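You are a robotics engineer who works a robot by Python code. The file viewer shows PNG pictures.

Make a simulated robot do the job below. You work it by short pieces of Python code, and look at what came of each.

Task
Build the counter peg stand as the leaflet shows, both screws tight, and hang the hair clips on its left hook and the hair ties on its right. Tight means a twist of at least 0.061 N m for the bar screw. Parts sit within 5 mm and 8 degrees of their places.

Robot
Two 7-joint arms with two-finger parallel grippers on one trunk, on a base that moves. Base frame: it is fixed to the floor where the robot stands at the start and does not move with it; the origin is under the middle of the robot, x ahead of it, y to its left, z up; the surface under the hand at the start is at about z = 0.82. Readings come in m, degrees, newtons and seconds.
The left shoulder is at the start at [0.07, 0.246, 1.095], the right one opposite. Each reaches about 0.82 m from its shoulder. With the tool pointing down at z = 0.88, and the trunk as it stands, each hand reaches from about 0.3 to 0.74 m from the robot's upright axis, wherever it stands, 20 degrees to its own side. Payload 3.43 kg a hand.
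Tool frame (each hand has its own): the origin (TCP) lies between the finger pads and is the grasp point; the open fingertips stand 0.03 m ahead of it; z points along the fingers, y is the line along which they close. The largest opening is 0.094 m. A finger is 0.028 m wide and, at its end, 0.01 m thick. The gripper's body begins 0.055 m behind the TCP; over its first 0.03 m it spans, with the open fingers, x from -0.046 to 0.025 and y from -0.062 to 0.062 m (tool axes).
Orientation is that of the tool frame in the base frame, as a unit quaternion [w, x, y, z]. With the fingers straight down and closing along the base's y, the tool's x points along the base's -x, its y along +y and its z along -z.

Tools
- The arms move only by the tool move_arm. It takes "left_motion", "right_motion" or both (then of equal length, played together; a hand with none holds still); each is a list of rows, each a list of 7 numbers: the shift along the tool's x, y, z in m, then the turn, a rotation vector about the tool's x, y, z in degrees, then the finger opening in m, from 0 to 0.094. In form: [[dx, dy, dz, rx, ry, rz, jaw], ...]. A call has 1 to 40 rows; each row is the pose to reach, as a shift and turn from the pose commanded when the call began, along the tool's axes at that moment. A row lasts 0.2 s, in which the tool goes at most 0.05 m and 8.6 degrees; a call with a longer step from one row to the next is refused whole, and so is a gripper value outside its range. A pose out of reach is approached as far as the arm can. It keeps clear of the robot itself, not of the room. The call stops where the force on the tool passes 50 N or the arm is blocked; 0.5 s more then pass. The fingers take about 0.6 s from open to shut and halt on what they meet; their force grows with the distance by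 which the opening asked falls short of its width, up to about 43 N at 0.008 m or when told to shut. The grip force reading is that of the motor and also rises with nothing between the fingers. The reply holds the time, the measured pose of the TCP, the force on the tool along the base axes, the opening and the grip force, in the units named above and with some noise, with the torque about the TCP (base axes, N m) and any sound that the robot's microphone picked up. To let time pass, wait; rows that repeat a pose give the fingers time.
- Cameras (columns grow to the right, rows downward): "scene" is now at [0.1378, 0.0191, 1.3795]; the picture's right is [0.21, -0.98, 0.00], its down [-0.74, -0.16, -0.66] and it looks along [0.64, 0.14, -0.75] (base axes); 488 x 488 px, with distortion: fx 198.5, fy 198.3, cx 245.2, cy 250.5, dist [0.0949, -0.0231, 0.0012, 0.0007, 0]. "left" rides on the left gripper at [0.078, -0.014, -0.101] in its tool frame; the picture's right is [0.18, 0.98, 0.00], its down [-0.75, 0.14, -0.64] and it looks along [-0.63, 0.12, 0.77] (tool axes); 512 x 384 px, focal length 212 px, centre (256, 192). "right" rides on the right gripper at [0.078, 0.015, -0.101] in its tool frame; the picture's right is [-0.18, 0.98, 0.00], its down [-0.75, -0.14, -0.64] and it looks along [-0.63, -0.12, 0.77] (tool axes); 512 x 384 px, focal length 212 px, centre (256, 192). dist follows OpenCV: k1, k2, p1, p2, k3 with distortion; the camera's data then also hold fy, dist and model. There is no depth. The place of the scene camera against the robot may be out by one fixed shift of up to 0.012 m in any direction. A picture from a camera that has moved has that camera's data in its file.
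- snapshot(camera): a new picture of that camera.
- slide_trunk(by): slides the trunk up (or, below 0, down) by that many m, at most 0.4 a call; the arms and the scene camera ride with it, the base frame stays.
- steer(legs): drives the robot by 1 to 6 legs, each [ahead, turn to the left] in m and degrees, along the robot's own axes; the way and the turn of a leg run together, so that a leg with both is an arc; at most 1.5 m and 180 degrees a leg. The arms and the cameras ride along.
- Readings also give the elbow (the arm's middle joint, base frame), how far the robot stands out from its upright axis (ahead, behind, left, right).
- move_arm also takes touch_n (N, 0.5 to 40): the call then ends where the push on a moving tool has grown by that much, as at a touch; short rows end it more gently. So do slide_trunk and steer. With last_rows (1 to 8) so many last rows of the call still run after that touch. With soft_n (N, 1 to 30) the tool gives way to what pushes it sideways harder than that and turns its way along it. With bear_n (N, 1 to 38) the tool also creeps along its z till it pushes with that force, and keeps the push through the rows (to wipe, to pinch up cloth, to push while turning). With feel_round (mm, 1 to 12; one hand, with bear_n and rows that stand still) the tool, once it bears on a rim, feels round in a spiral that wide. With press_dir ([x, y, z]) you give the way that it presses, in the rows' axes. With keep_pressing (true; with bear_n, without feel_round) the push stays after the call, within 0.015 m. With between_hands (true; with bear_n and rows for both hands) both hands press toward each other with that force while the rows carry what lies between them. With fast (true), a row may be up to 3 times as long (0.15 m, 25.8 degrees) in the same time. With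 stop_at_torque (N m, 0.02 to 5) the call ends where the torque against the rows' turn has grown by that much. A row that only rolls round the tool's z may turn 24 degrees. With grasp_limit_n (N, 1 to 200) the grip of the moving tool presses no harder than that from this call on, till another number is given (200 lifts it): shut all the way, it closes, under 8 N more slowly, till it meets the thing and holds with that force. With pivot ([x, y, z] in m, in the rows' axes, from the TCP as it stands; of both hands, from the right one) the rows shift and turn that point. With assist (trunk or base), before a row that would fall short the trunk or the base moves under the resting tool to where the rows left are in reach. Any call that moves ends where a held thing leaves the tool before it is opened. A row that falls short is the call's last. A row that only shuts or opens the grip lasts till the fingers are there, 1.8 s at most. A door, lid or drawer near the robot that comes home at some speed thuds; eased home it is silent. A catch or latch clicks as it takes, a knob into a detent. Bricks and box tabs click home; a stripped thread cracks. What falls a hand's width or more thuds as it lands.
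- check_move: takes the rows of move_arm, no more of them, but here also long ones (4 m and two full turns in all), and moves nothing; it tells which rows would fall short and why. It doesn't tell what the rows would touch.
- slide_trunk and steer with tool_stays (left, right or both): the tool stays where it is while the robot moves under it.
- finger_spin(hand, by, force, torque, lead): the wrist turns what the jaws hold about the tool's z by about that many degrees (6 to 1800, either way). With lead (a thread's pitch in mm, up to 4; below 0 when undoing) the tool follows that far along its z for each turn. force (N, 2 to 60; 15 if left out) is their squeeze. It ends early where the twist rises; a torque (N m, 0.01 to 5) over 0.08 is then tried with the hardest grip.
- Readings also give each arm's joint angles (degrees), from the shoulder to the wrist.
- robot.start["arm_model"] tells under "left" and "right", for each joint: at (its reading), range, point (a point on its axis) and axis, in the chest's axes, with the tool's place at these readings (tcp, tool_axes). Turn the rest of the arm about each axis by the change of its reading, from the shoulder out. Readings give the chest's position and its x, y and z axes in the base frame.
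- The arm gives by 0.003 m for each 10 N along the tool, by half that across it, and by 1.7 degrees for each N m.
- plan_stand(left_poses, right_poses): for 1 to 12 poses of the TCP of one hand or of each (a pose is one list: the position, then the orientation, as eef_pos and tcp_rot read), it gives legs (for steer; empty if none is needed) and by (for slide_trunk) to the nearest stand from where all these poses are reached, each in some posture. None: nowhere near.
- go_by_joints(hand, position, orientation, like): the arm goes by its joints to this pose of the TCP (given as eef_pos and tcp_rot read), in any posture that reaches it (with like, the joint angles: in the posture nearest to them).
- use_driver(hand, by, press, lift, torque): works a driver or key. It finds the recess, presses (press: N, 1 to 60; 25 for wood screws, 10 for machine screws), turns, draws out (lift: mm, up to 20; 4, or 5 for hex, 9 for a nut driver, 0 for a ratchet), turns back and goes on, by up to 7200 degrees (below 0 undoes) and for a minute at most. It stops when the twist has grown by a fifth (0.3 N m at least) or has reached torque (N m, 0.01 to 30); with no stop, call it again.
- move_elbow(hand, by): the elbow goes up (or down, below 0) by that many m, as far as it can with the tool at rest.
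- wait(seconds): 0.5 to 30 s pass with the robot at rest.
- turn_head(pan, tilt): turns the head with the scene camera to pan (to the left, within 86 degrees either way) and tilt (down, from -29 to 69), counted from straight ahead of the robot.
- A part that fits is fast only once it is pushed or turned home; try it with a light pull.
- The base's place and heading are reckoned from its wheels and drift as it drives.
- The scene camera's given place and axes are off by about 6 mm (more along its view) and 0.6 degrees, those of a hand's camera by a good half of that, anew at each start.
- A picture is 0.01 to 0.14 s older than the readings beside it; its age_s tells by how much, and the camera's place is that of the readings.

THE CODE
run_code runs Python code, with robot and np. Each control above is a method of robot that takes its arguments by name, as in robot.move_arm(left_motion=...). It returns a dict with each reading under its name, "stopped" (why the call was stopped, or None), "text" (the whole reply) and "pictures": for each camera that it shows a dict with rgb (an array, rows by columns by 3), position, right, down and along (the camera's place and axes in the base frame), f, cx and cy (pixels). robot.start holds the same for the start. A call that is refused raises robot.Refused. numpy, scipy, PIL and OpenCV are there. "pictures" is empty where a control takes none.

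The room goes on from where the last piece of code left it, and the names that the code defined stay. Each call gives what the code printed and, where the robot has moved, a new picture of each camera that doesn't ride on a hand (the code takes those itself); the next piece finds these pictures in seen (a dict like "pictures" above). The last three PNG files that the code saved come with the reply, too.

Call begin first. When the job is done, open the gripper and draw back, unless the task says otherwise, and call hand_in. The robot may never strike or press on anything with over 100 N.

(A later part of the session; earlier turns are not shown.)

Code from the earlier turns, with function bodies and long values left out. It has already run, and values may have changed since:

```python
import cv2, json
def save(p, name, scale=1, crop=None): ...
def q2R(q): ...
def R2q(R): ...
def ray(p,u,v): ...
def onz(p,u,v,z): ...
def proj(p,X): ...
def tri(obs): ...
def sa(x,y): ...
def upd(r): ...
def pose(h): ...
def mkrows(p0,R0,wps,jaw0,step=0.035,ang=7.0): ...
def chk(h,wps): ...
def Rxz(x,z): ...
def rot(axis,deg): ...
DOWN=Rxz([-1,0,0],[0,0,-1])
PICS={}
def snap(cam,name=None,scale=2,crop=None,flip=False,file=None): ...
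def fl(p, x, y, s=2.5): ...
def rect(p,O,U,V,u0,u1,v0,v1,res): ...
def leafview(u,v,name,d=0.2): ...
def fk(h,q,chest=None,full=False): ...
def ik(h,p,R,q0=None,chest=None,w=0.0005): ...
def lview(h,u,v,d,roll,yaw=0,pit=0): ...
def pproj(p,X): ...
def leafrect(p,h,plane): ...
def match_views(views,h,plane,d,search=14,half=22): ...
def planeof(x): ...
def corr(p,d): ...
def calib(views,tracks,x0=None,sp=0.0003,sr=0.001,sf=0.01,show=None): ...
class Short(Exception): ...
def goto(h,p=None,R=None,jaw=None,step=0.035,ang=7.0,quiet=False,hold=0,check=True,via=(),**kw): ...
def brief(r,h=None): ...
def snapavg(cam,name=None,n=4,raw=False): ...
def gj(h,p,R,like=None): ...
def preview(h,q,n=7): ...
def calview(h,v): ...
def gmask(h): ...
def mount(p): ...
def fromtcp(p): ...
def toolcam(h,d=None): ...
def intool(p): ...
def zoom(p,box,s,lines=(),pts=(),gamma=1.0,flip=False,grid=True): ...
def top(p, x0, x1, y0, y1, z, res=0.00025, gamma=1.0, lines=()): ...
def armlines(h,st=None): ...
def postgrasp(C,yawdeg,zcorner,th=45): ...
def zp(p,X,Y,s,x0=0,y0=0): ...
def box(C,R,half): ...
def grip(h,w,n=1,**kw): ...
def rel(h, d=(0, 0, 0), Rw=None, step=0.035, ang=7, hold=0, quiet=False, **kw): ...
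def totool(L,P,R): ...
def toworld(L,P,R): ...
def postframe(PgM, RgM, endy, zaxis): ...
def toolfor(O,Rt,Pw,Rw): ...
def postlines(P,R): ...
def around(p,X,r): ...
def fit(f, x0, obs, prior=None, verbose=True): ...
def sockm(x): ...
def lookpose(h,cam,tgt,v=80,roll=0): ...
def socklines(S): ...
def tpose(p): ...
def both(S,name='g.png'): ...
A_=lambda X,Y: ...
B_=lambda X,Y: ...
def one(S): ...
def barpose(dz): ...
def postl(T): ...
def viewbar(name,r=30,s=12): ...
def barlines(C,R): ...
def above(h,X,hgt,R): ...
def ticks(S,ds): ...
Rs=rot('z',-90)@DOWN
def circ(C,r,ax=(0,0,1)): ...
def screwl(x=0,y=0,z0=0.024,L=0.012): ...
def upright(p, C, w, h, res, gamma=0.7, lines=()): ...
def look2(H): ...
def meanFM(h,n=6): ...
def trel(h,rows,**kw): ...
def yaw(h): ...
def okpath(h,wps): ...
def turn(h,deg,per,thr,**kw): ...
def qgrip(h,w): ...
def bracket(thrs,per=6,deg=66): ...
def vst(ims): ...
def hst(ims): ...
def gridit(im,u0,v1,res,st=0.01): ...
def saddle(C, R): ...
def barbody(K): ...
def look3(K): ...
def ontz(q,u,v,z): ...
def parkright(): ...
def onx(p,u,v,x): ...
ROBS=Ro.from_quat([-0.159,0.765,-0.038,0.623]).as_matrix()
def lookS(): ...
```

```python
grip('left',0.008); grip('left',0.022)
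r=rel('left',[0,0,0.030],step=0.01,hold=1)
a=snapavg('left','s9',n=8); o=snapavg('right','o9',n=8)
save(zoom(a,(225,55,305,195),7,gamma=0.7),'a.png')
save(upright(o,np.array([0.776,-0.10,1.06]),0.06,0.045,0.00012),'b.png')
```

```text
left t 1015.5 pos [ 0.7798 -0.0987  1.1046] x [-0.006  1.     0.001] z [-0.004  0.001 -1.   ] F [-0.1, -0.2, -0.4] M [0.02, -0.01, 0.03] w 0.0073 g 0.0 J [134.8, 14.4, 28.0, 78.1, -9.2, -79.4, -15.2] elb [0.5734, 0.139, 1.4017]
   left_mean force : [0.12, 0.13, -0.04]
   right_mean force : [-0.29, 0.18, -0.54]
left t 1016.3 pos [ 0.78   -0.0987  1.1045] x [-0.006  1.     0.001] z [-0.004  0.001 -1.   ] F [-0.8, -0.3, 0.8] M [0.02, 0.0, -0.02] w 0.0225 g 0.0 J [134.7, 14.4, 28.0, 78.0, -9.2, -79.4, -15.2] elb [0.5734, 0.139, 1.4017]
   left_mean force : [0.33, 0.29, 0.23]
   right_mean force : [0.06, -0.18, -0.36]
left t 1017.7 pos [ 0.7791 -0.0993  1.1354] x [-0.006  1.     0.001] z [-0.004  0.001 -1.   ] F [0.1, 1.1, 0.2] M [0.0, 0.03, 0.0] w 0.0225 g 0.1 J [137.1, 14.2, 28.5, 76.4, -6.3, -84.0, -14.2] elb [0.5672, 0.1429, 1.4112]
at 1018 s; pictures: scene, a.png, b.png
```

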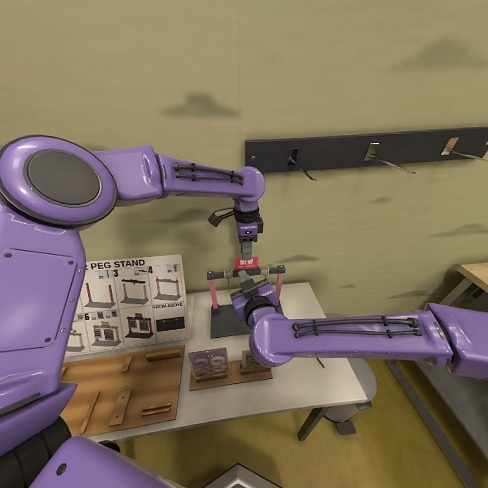

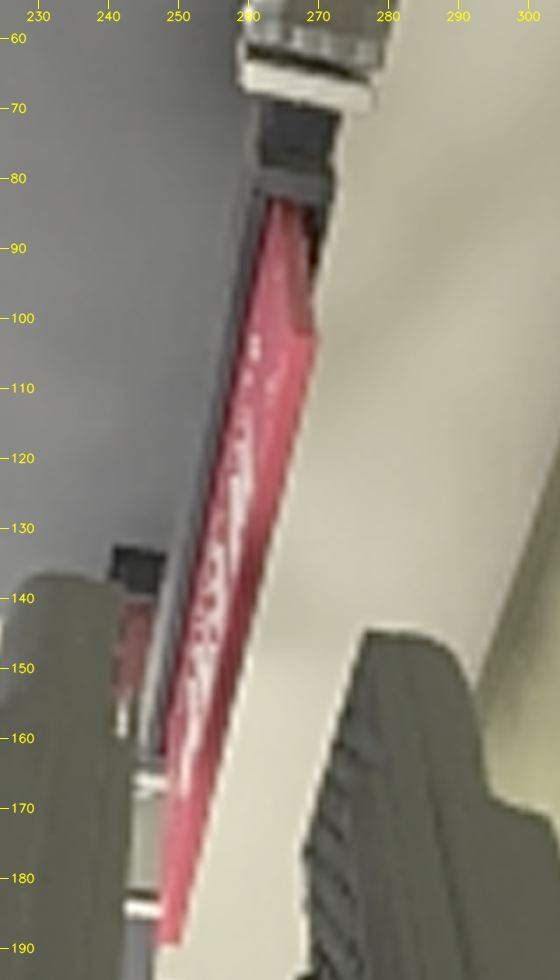

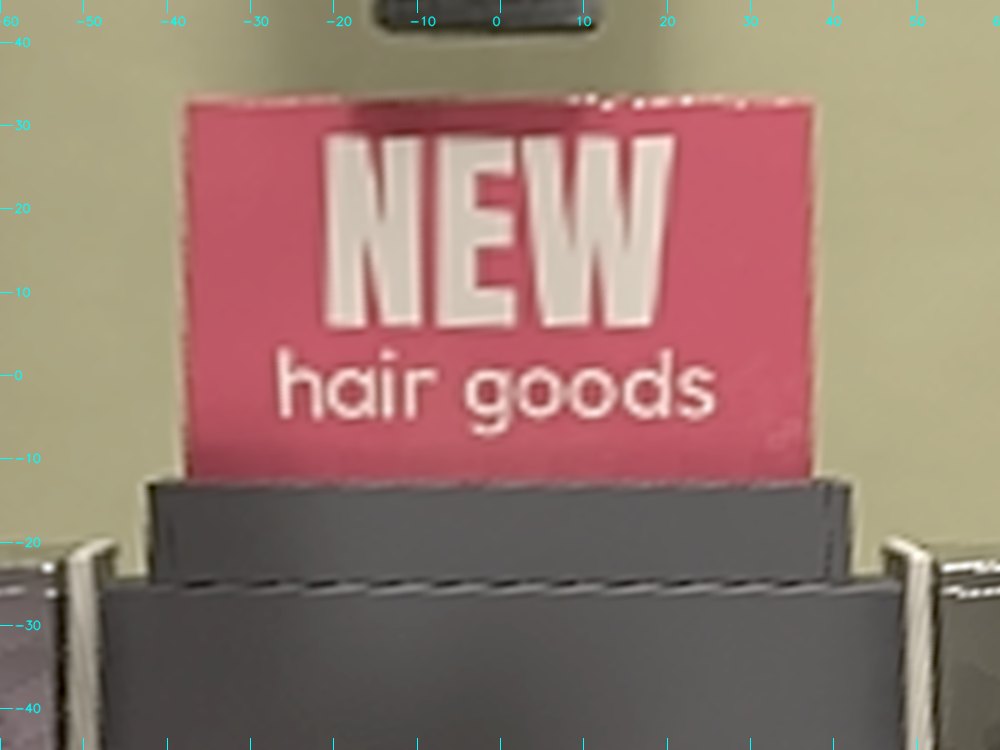

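```python
goto('left',[0.74,-0.10,1.14],Rs,quiet=True,hold=1)
a=snapavg('left','pg0',n=8)
goto('right',[0.64,-0.082,1.087],ROBS,quiet=True,hold=1)
o=snapavg('right','pg0r',n=8)
save(a,'a.png',2); save(o,'b.png',2)
```

```text
at 1020 s; pictures: scene, a.png, b.png
```

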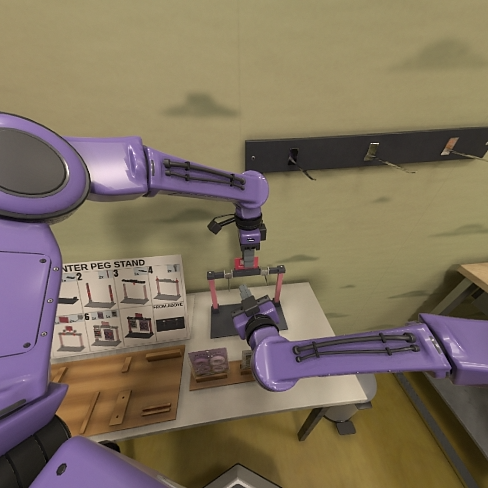

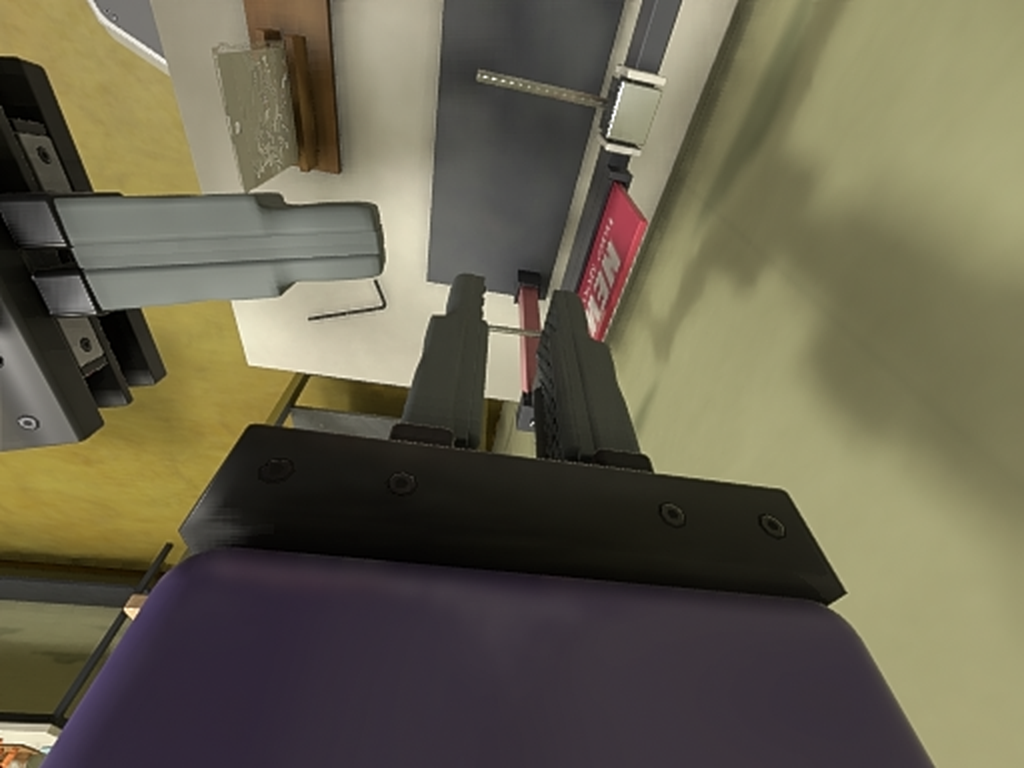

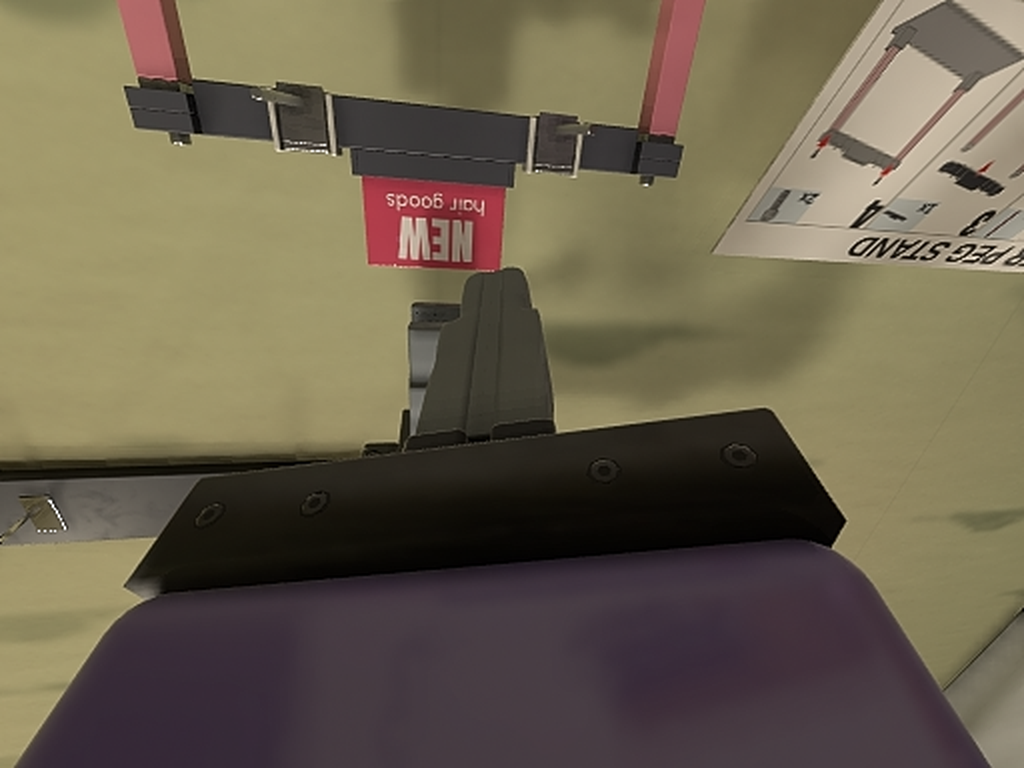

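```python
a=PICS['pg0']; o=PICS['pg0r']; s7=PICS['s7']; o7=PICS['o7']
save(vst([zoom(a,(230,25,330,65),9,gamma=0.8),zoom(s7,(180,15,280,55),9,gamma=0.8),zoom(s7,(180,148,280,172),9,gamma=0.8)]),'a.png')
save(vst([hst([zoom(o,(120,35,170,65),9,gamma=0.7),zoom(o,(260,50,310,80),9,gamma=0.7)]),zoom(o7,(270,0,330,40),9,gamma=0.7)]),'b.png')
```

```text
at 1020 s; pictures: a.png, b.png
```

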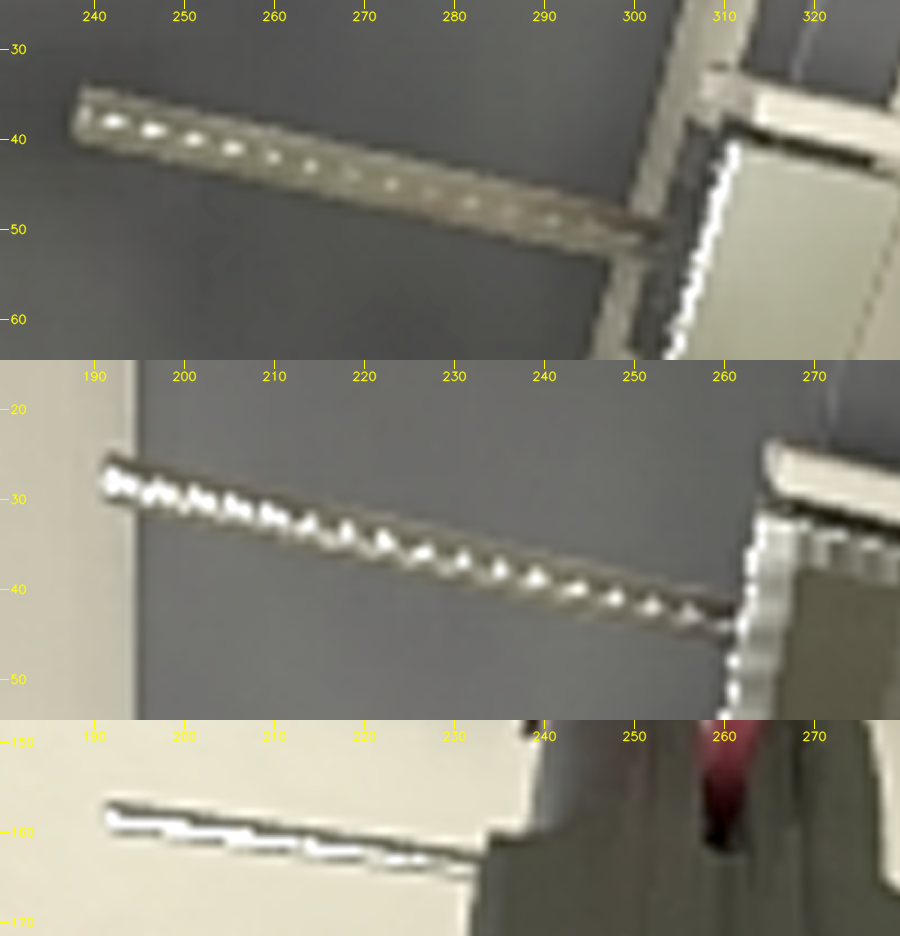

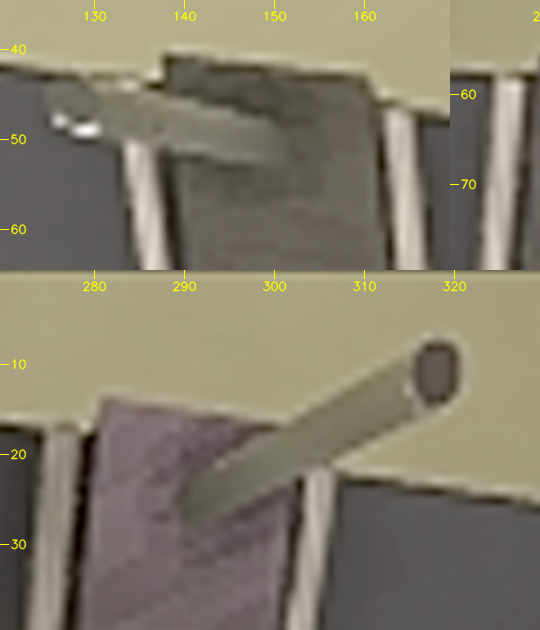

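```python
print('Ltip',tri([(a,238.2,37),(s7,191,27.5),(o7,318,11)]))
print('Lroot',tri([(a,302.5,51),(o7,291.3,25.3)]))
print('Rtip',tri([(s7,191.3,158),(o,128,46)]))
parkright()
goto('left',[0.66,-0.09,1.13],Rs,quiet=True)
chk('left',[([0.62,-0.09,1.06],DOWN),([0.567,-0.09,0.96],Rs)])
chk('left',[([0.62,0.04,1.08],DOWN),([0.567,0.04,0.985],Rs)])
```

```text
Ltip (array([ 0.7143, -0.0381,  1.0209]), [0.0004, 0.0005, 0.0008])
Lroot (array([ 0.7712, -0.0379,  1.0181]), [0.0003, 0.0003])
Rtip (array([ 0.7147, -0.1621,  1.0215]), [0.0004, 0.0004])
every row is in reach
every row is in reach
at 1024 s; pictures: scene
```

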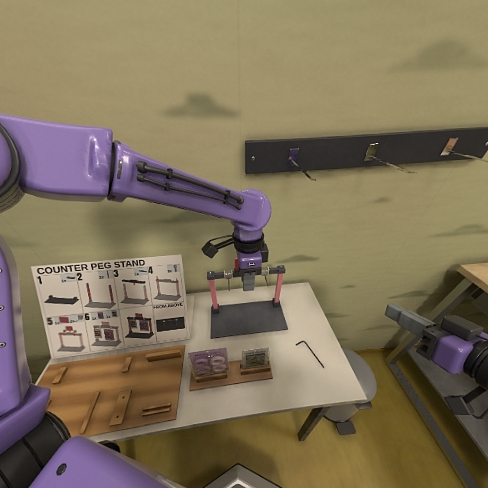

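```python
for cam,tg in [([0.45,-0.09,1.08],[0.567,-0.09,0.92]),([0.46,-0.06,1.10],[0.567,-0.03,0.93]),([0.47,0.0,1.11],[0.567,0.04,0.94])]:
    P,R=lookpose('left',np.array(cam),tg,v=85)
    print(P.round(3),R[:,2].round(2),R[:,0].round(2))
    chk('left',[([0.64,-0.09,1.12],DOWN),(P,R)])
```

```text
[ 0.563 -0.08   1.016] [ 0.39 -0.04 -0.92] [-0.92  0.01 -0.39]
every row is in reach
[ 0.563 -0.021  1.03 ] [ 0.34  0.05 -0.94] [-0.91 -0.24 -0.34]
every row is in reach
[0.566 0.05  1.037] [ 0.31  0.08 -0.95] [-0.88 -0.35 -0.32]
left hand would fall short: row 7 (row 7: joint 1, 4 at its end (1 is at the shoulder); short by 0.035 m and 5.0 degrees; the last pose is in reach with the trunk moved by -0.15 m; with assist the robot looks for a place from which the rows are in reach)
at 1024 s; pictures: scene
```

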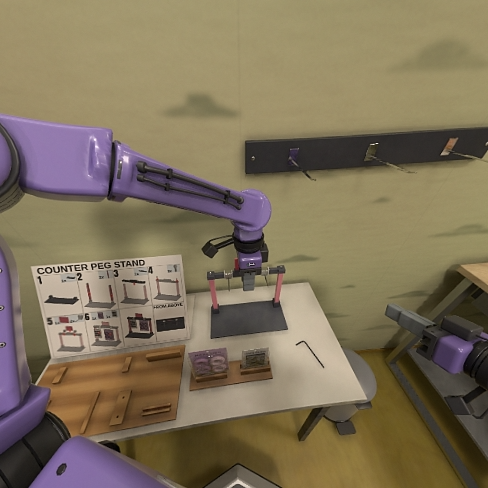

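```python
goto('left',[0.64,-0.09,1.12],DOWN,quiet=True)
P,R=lookpose('left',np.array([0.45,-0.09,1.08]),[0.567,-0.09,0.92],v=85)
goto('left',P,R,hold=1); a=snapavg('left','pk0',n=8)
P,R=lookpose('left',np.array([0.46,-0.06,1.10]),[0.567,-0.03,0.93],v=85)
goto('left',P,R,hold=1); b=snapavg('left','pk1',n=8)
save(a,'a.png',2); save(b,'b.png',2)
```

```text
left t 1030.3 pos [ 0.5631 -0.0812  1.0167] x [-0.921  0.011 -0.388] z [ 0.388 -0.045 -0.921] F [-0.1, -0.6, 0.1] M [0.02, 0.03, 0.01] w 0.0225 g 0.1 J [147.9, 9.3, 39.9, 135.0, -71.5, -50.8, 142.8] elb [0.5179, 0.1365, 1.4549]
left t 1031.5 pos [ 0.5637 -0.0209  1.0305] x [-0.908 -0.241 -0.342] z [ 0.341  0.047 -0.939] F [-0.2, 0.3, -1.3] M [0.01, -0.02, -0.05] w 0.0225 g 0.1 J [155.3, 16.3, 34.2, 141.7, -63.4, -52.6, 147.5] elb [0.5041, 0.1825, 1.4658]
at 1032 s; pictures: scene, a.png, b.png
```

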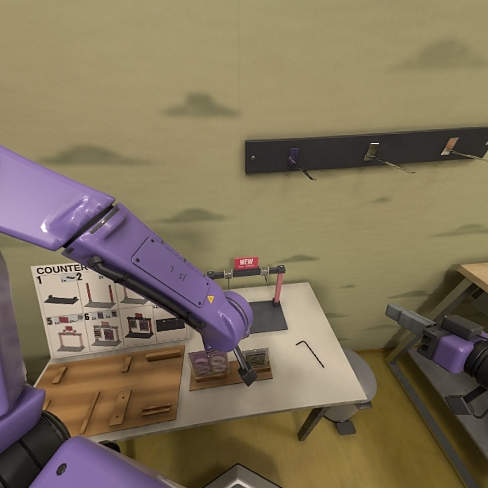

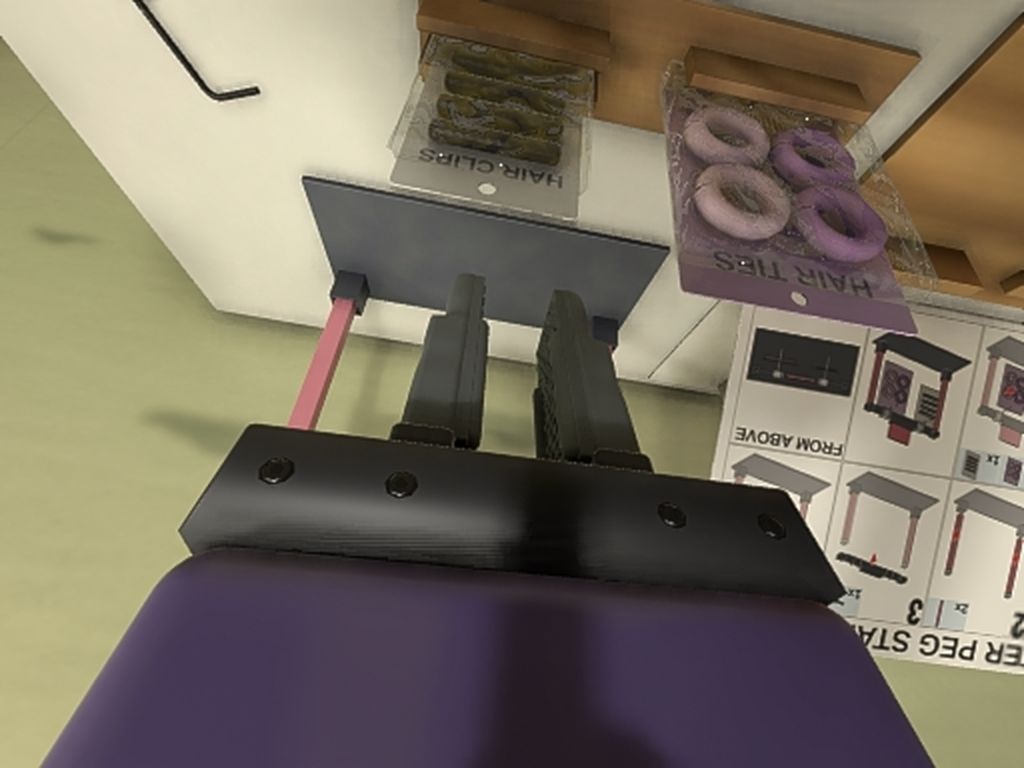

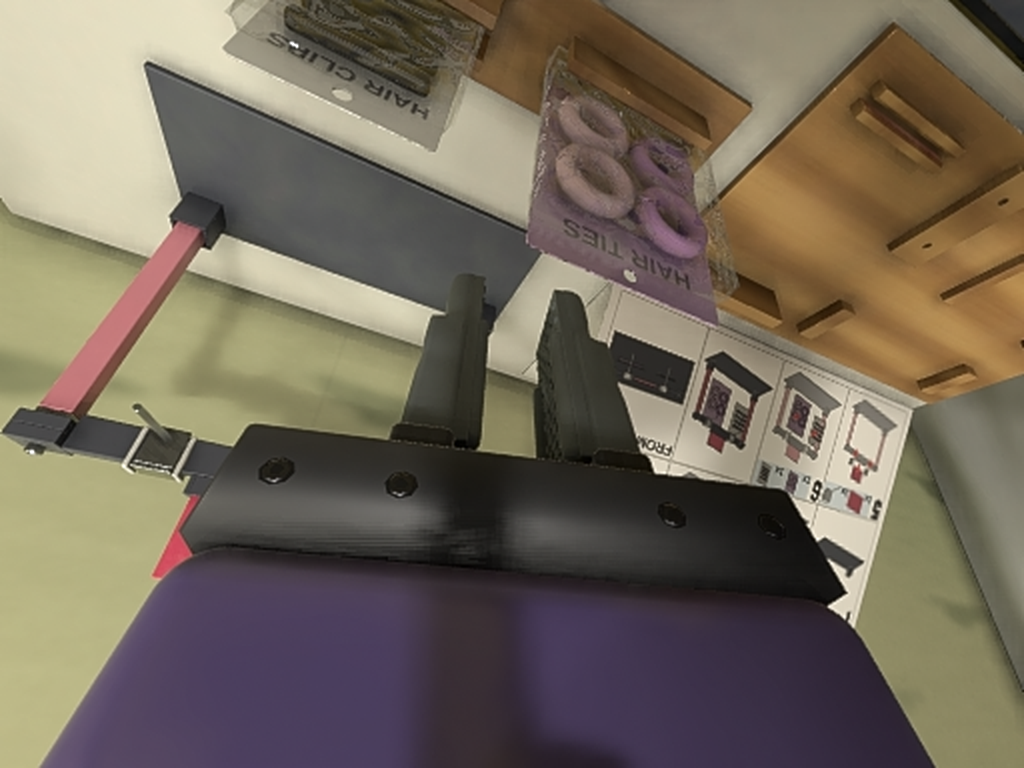

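```python
a=PICS['pk0']; b=PICS['pk1']
save(vst([zoom(a,(185,5,310,118),8),zoom(b,(105,0,250,80),7)]),'a.png')
save(zoom(a,(325,20,475,175),6.6),'b.png')
save(zoom(b,(255,15,380,170),6.6),'c.png')
```

```text
at 1032 s; pictures: a.png, b.png, c.png
```

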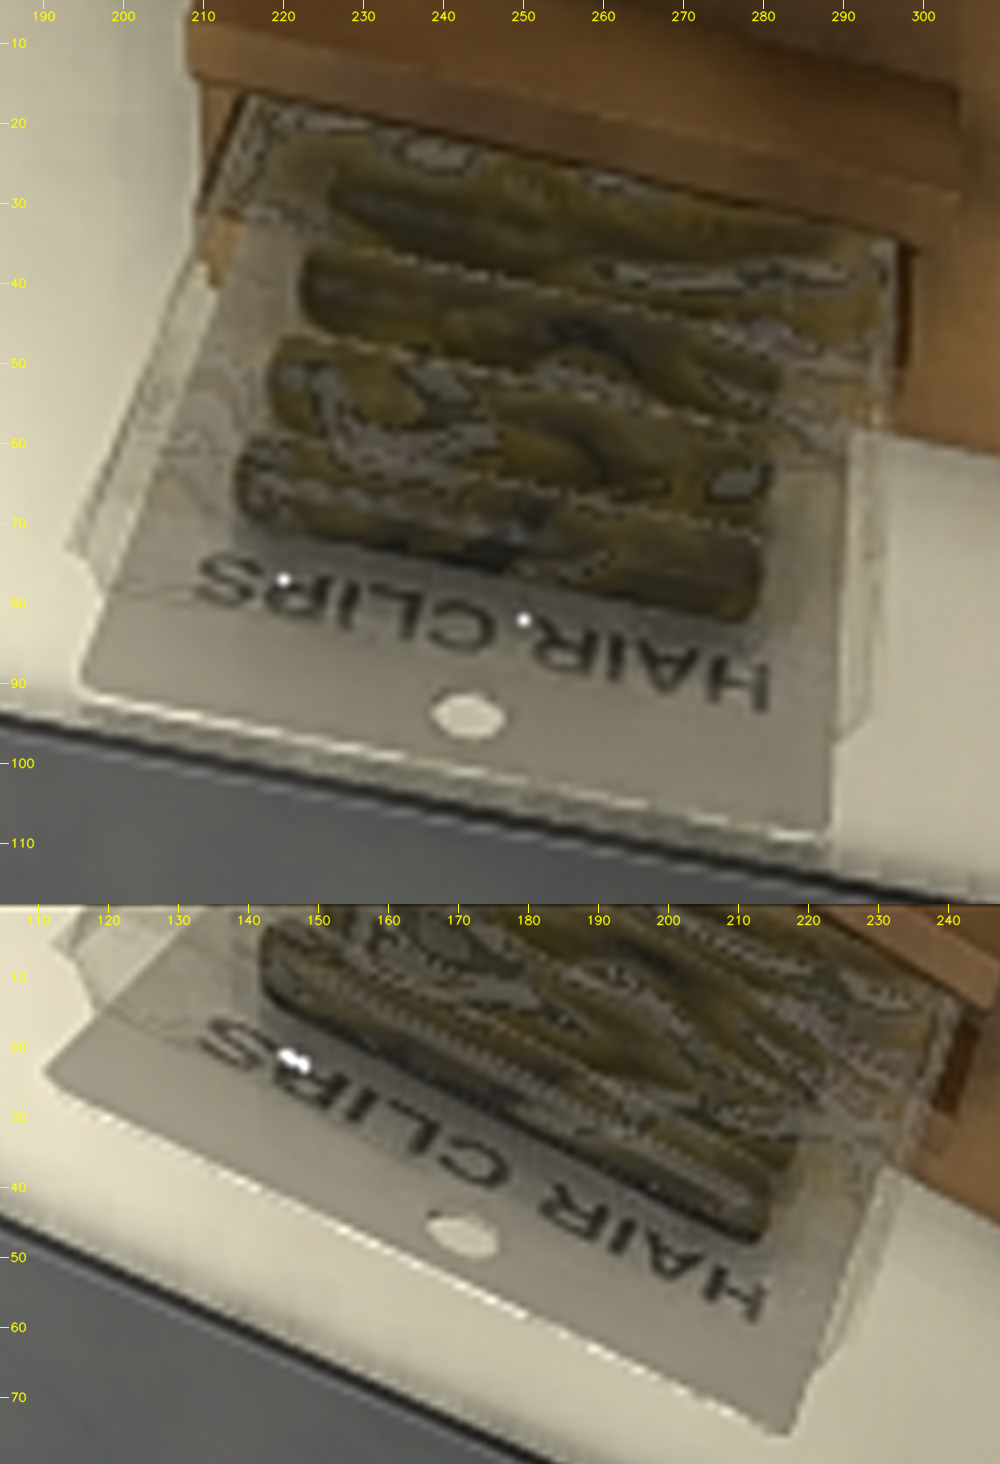

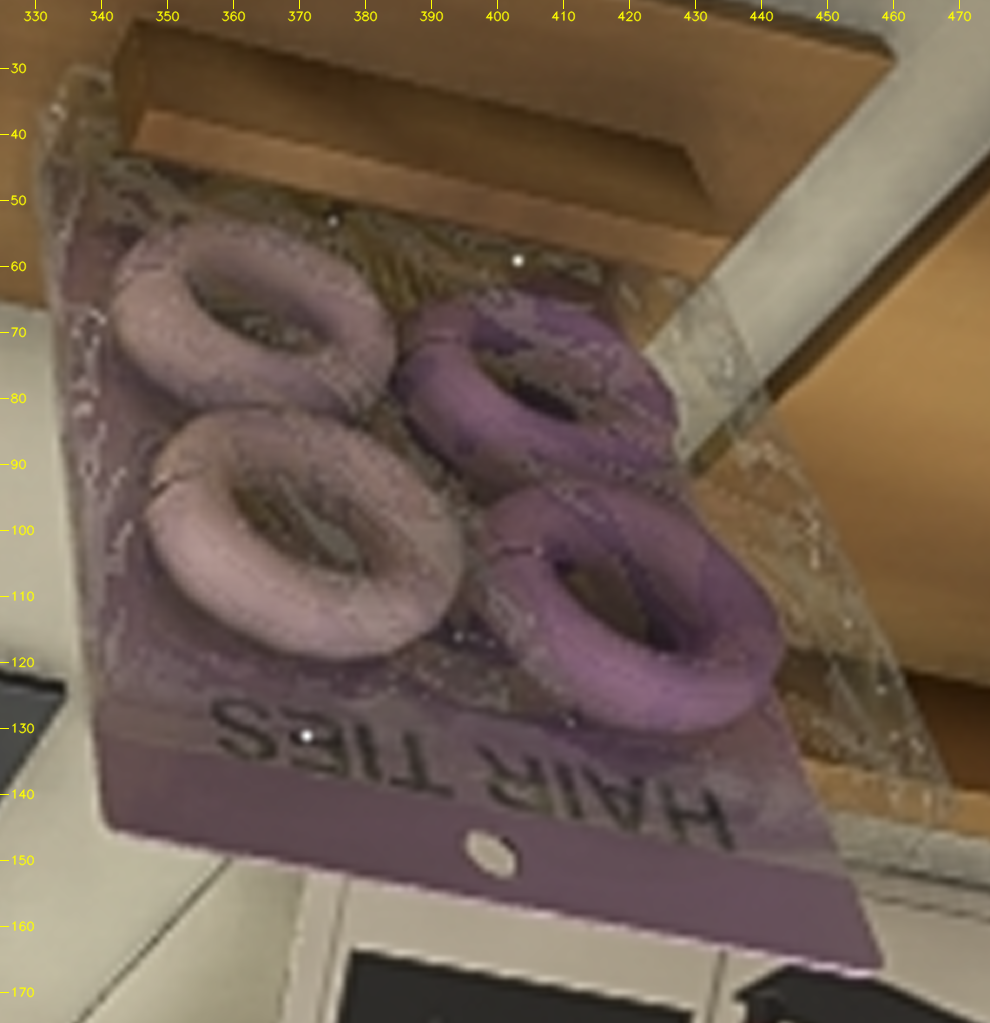

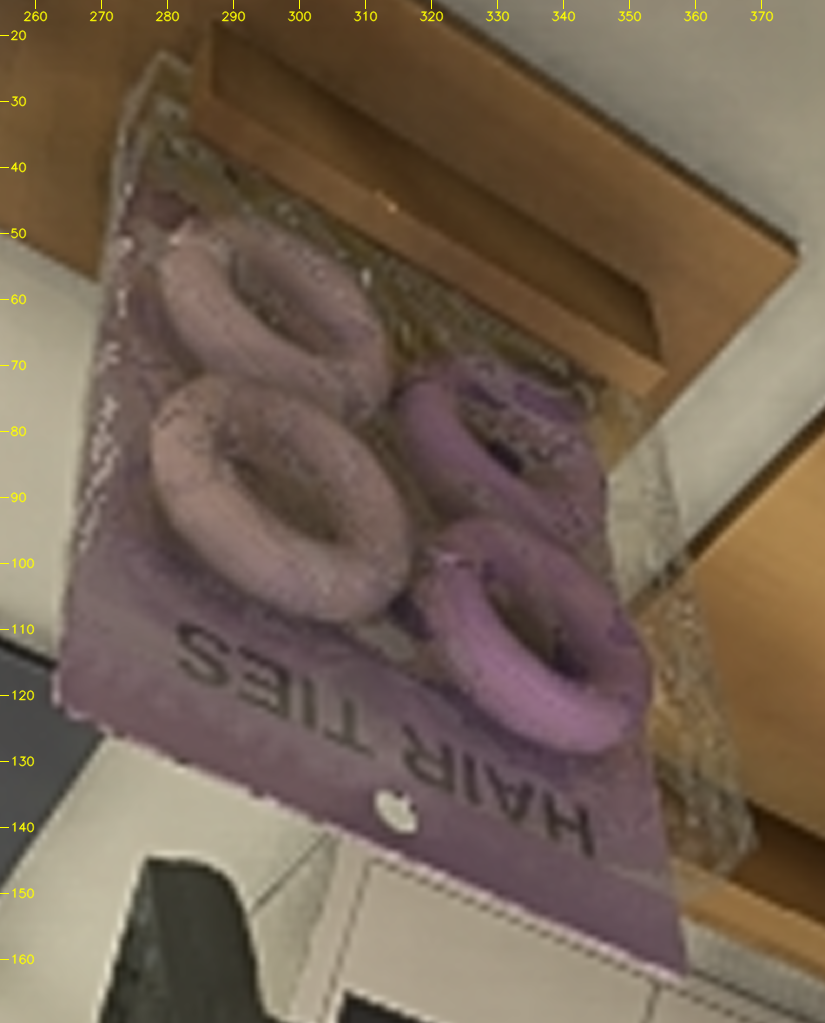

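```python
print('clips R corner',tri([(a,194.3,90.5),(b,110.5,23.5)]))
print('clips L corner',tri([(a,288.2,109),(b,217,75.8)]))
print('clips hole',tri([(a,243.2,94.2),(b,170.7,46.7)]))
print('ties R corner',tri([(a,340.3,145.5),(b,263,122)]))
print('ties L corner',tri([(a,458.8,167.2),(b,359,163.3)]))
print('ties hole',tri([(a,399,149),(b,314.6,137.6)]))
goto('left',[0.60,-0.07,1.06],DOWN,quiet=True)
goto('left',[0.60,-0.07,1.04],Rs,quiet=True,jaw=0.04)
goto('left',[0.572,-0.085,1.02],Rs,hold=1)
c=snapavg('left','pk2',n=8)
save(c,'a.png',2)
```

```text
clips R corner (array([ 0.5674, -0.1368,  0.939 ]), [0.0003, 0.0003])
clips L corner (array([ 0.5687, -0.0608,  0.9383]), [0.0004, 0.0004])
clips hole (array([ 0.5681, -0.0989,  0.9316]), [0.0, 0.0])
ties R corner (array([ 0.5713, -0.0164,  0.9643]), [0.0002, 0.0002])
ties L corner (array([0.5698, 0.0844, 0.9654]), [0.0004, 0.0004])
ties hole (array([0.5695, 0.0333, 0.9582]), [0.0003, 0.0003])
left t 1037.2 pos [ 0.5713 -0.0837  1.0201] x [0. 1. 0.] z [ 0.  0. -1.] F [0.2, -0.4, 0.1] M [-0.03, -0.01, -0.01] w 0.0406 g 0.1 J [121.2, 36.3, 57.2, 123.2, -52.9, -78.3, 35.5] elb [0.6135, 0.2226, 1.3347]
at 1037 s; pictures: scene, a.png
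```

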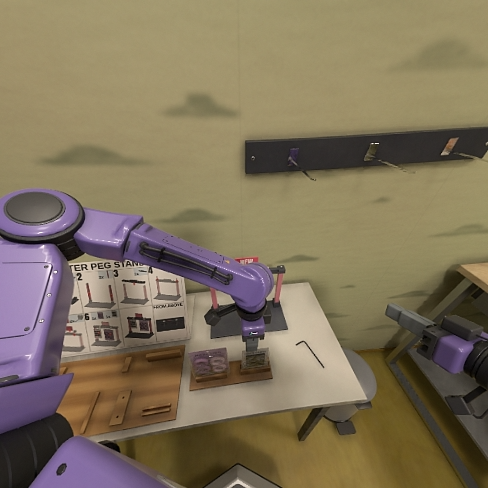

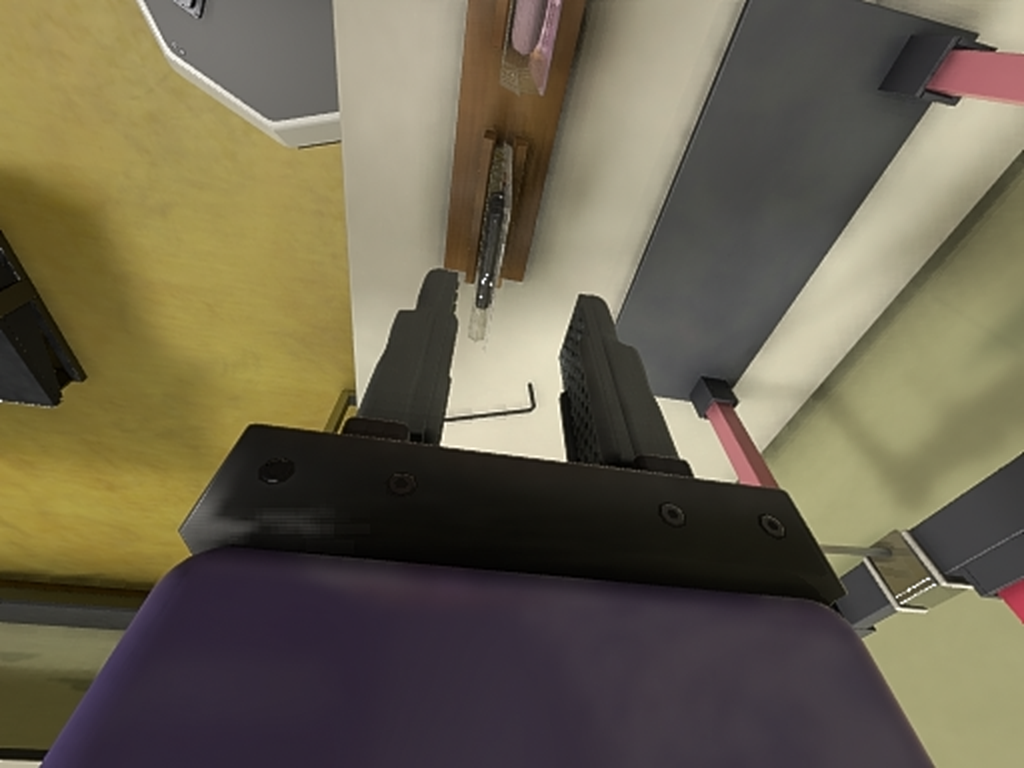

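```python
goto('left',[0.62,-0.085,1.02],Rs,hold=1,quiet=True)
d=snapavg('left','pk3',n=8)
save(hst([zoom(c,(225,55,275,185),7.5,gamma=0.9),zoom(d,(165,50,225,180),7.5,gamma=0.9)]),'a.png')
print(c['position'],d['position'])
```

```text
[ 0.5558 -0.004   1.1216] [ 0.6046 -0.0052  1.1223]
at 1038 s; pictures: scene, a.png
```

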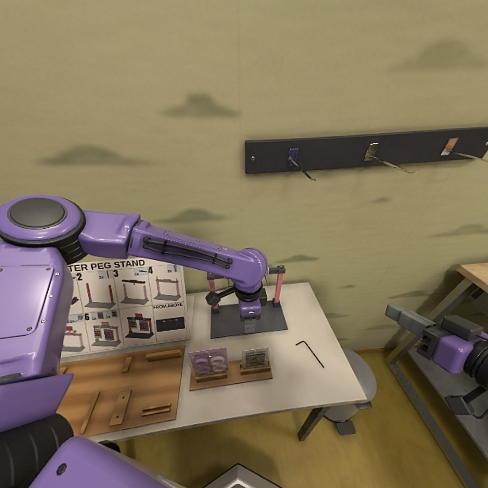

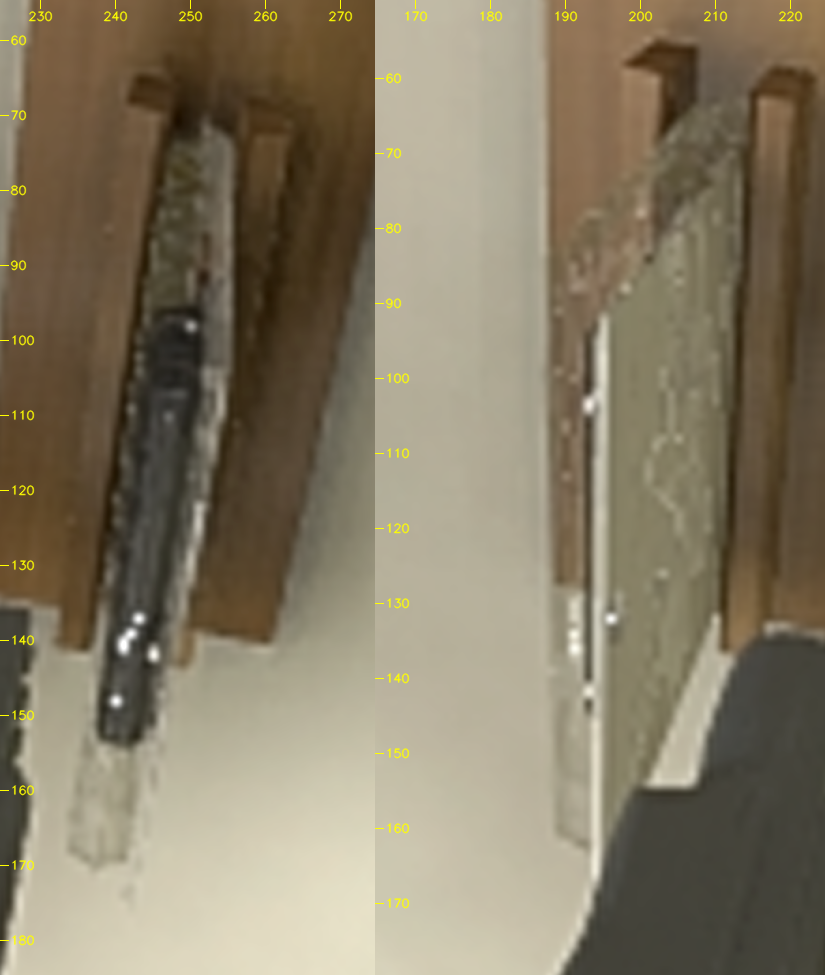

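```python
print('clips L corner',tri([(c,254.3,103.5),(d,195.2,91.5)]),tri([(c,254.3,103.5),(d,195.2,91.5),(a,288.2,109),(b,217,75.8)]))
print('clips R',onz(c,241.3,176,0.939), onz(d,194,165,0.939))
print('blister corners',tri([(a,193,73.3),(b,111.5,5.5)]),tri([(a,193,73.3),(b,111.5,5.5),(c,234,168.5)]), tri([(c,234,168.5),(d,189,161.5)]))
print('ties blister',tri([(a,469,139),(b,368.5,142)]))
def front(p,x,y0,y1,z0,z1,res=0.00012,gamma=0.9,lines=()):
    im=rect(p,[x,0,0],[0,-1,0],[0,0,1],-y1,-y0,z0,z1,res); im=np.ascontiguousarray((255*(im/255.)**gamma).astype(np.uint8))
    st=0.01 if y1-y0>0.045 else 0.005
    for y in np.arange(np.ceil(y0/st)*st,y1,st):
        k=int(round((y1-y)/res)); cv2.line(im,(k,0),(k,10),(0,255,255),1); cv2.putText(im,'%.3f'%y,(k-20,22),0,0.4,(0,255,255),1,cv2.LINE_AA)
    for z in np.arange(np.ceil(z0/st)*st,z1,st):
        k=int(round((z1-z)/res)); cv2.line(im,(0,k),(10,k),(0,255,255),1); cv2.putText(im,'%.3f'%z,(12,k+4),0,0.4,(0,255,255),1,cv2.LINE_AA)
    for L in lines:
        L=np.array(L); uv=np.stack([(y1-L[:,1])/res,(z1-L[:,2])/res],1); cv2.polylines(im,[(uv*16).round().astype(np.int32)],False,(0,255,0),1,cv2.LINE_AA,4)
    return im
save(vst([front(a,0.568,-0.16,-0.04,0.89,0.95),front(a,0.570,-0.025,0.095,0.915,0.975)]),'a.png')
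```

```text
clips L corner (array([ 0.5654, -0.0616,  0.9395]), [0.0006, 0.0006]) (array([ 0.5658, -0.061 ,  0.9419]), [0.0008, 0.0004, 0.0005, 0.0007])
clips R [ 0.5656 -0.1372  0.939 ] [ 0.5644 -0.1343  0.939 ]
blister corners (array([ 0.5637, -0.1411,  0.9248]), [0.0002, 0.0002]) (array([ 0.5579, -0.1369,  0.932 ]), [0.0016, 0.0015, 0.0027]) (array([ 0.5568, -0.1376,  0.928 ]), [0.0008, 0.0008])
ties blister (array([0.5608, 0.0922, 0.9416]), [0.0008, 0.0008])
at 1038 s; pictures: a.png
```

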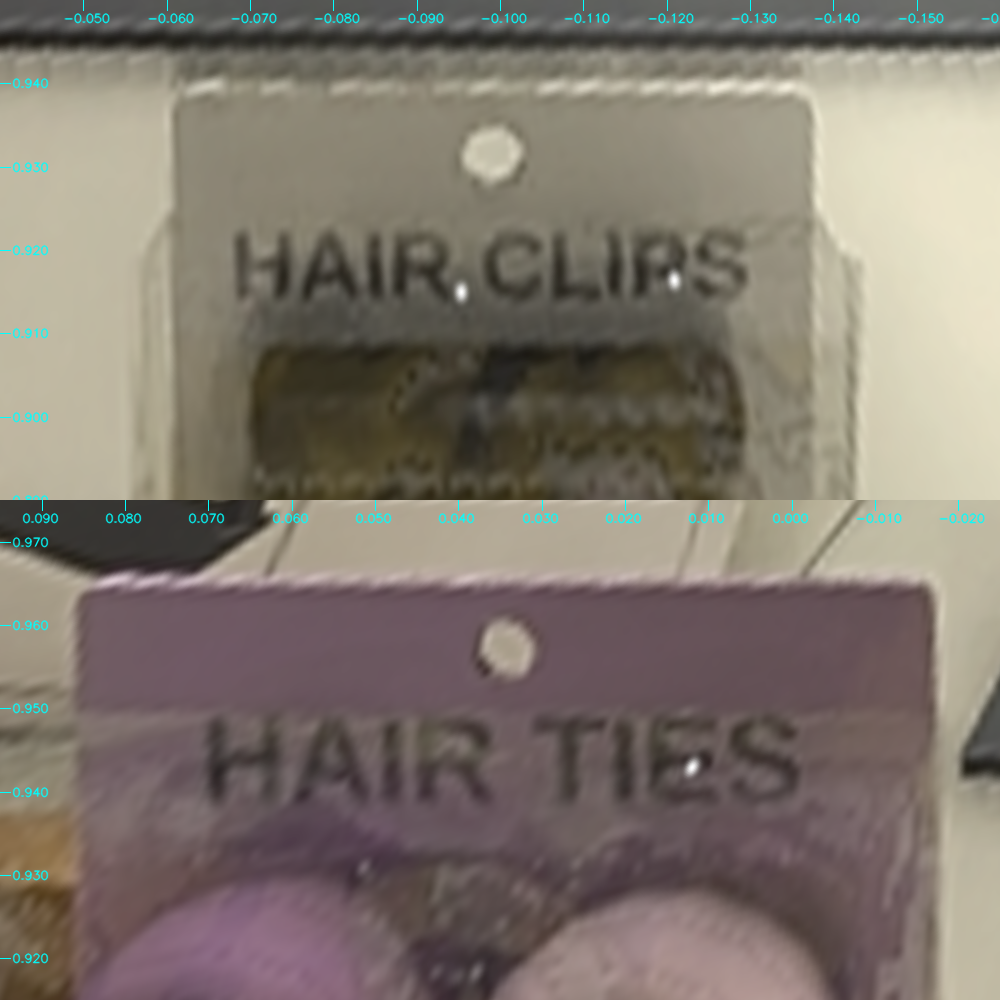

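```python
goto('left',[0.58,-0.075,1.01],Rs,quiet=True,jaw=0.02)
goto('left',[0.5655,-0.074,0.982],Rs,hold=1,step=0.015)
e=snapavg('left','pk4',n=8)
CL=[[0.5655,-0.061,0.9405],[0.5655,-0.137,0.9405]]
save(hst([zoom(e,(225,70,295,220),6.5,gamma=0.9),zoom(e,(225,70,295,220),6.5,gamma=0.9,lines=[CL])]),'a.png')
```

```text
left t 1040.5 pos [ 0.5639 -0.0726  0.9817] x [0.    1.    0.001] z [-0.001  0.001 -1.   ] F [-0.1, 0.2, 0.0] M [0.01, -0.02, 0.02] w 0.0202 g 0.1 J [117.0, 36.7, 54.4, 125.2, -61.1, -74.2, 37.3] elb [0.6233, 0.2216, 1.3201]
at 1041 s; pictures: scene, a.png
```

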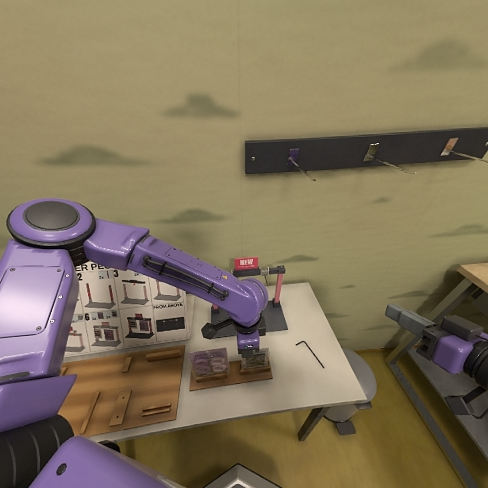

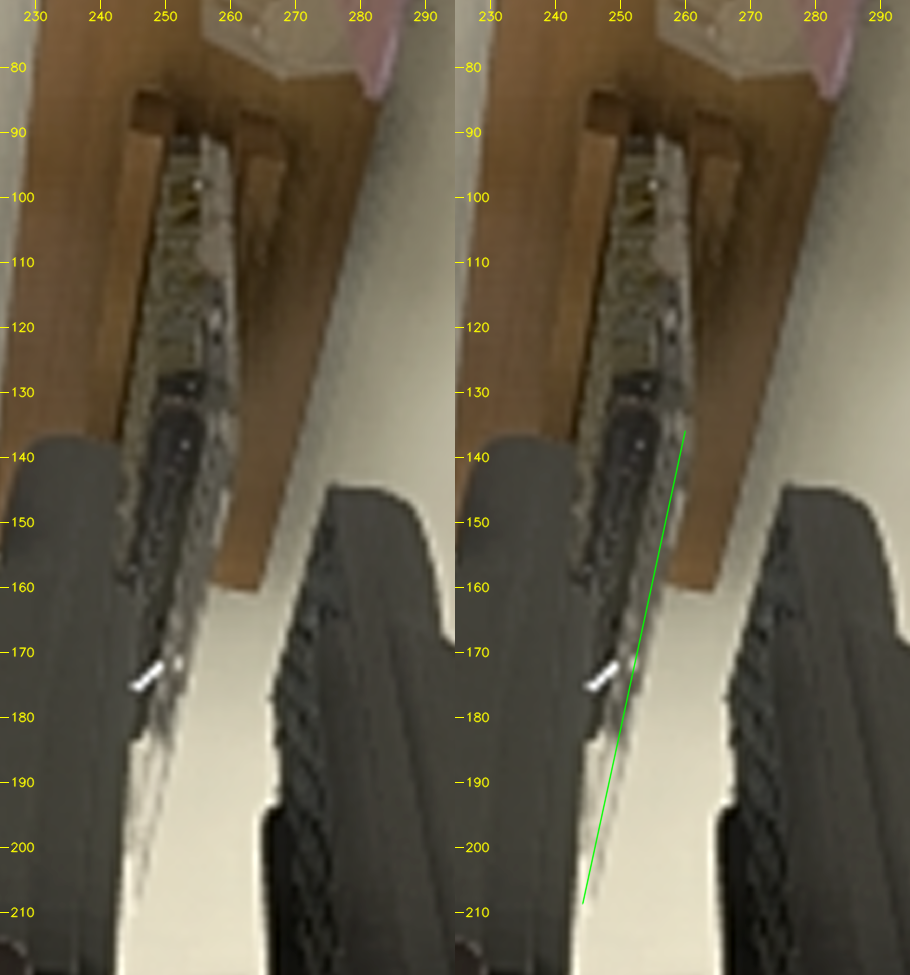

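```python
tg=[0.566,-0.095,0.94]
for cam in ([0.46,-0.25,0.97],[0.48,-0.27,0.97],[0.44,-0.22,0.98]):
  for roll in (0,40):
    P,R=lookpose('right',np.array(cam),tg,v=60,roll=roll)
    print(cam,roll,P.round(3),(P+0.03*R[:,2]).round(3),R[:,2].round(2),R[:,0].round(2))
    chk('right',[(P,R)])
```

```text
[0.46, -0.25, 0.97] 0 [ 0.54  -0.159  1.01 ] [ 0.555 -0.135  1.001] [ 0.51  0.81 -0.29] [-0.16 -0.25 -0.96]
every row is in reach
[0.46, -0.25, 0.97] 40 [ 0.566 -0.181  0.987] [ 0.579 -0.156  0.98 ] [ 0.45  0.86 -0.24] [-0.67  0.14 -0.73]
every row is in reach
[0.48, -0.27, 0.97] 0 [ 0.546 -0.169  1.011] [ 0.558 -0.143  1.002] [ 0.4   0.87 -0.29] [-0.12 -0.26 -0.96]
every row is in reach
[0.48, -0.27, 0.97] 40 [ 0.575 -0.187  0.988] [ 0.585 -0.16   0.981] [ 0.32  0.92 -0.24] [-0.68  0.05 -0.73]
right hand would fall short: row 1, 2, 3 (row 1: joint 7 at its end (1 is at the shoulder); short by 0.038 m and 9.0 degrees; another posture of the arm reaches the last pose; with assist the robot looks for a place from which the rows are in reach)
[0.44, -0.22, 0.98] 0 [ 0.537 -0.144  1.012] [ 0.556 -0.124  1.002] [ 0.64  0.68 -0.35] [-0.25 -0.25 -0.94]
every row is in reach
[0.44, -0.22, 0.98] 40 [ 0.558 -0.172  0.99 ] [ 0.575 -0.15   0.981] [ 0.59  0.75 -0.3 ] [-0.66  0.24 -0.71]
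every row is in reach
at 1041 s; pictures: scene
```

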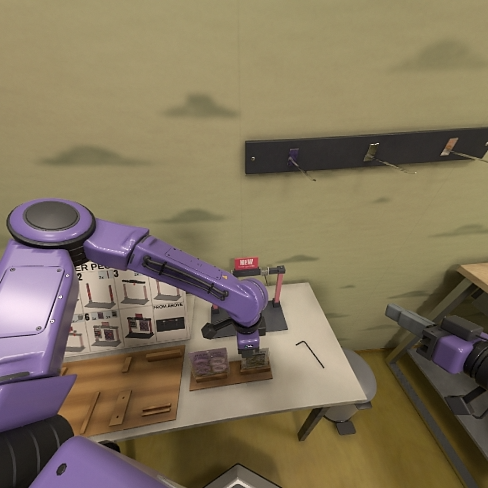

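```python
P,R=lookpose('right',np.array([0.44,-0.28,0.96]),tg,v=65,roll=0)
print(P,(P+0.03*R[:,2]))
r=goto('right',P,R,via=[(P+[-0.02,-0.10,0.07],R)],hold=1)
PW,RW=P,R
o=snapavg('right','pw0',n=8)
save(o,'a.png',2)
save(front(o,0.5655,-0.16,-0.04,0.90,0.975),'b.png')
```

```text
[ 0.5181 -0.1907  1.0062] [ 0.5337 -0.1661  0.9989]
Traceback (most recent call last):
  File "code162", line 4, in <module>
    r=goto('right',P,R,via=[(P+[-0.02,-0.10,0.07],R)],hold=1)
  File "code17", line 13, in goto
    if 'every row is in reach' not in c['text']: raise Short(c['text'])
                                                 ^^^^^^^^^^^^^^^^^^^^^^
Short: right hand would fall short: row 1 (row 1: joint 7 at its end (1 is at the shoulder); short by 0.008 m and 4.0 degrees; another posture of the arm reaches the last pose; with assist the robot looks for a place from which the rows are in reach)
at 1041 s; pictures: scene
```

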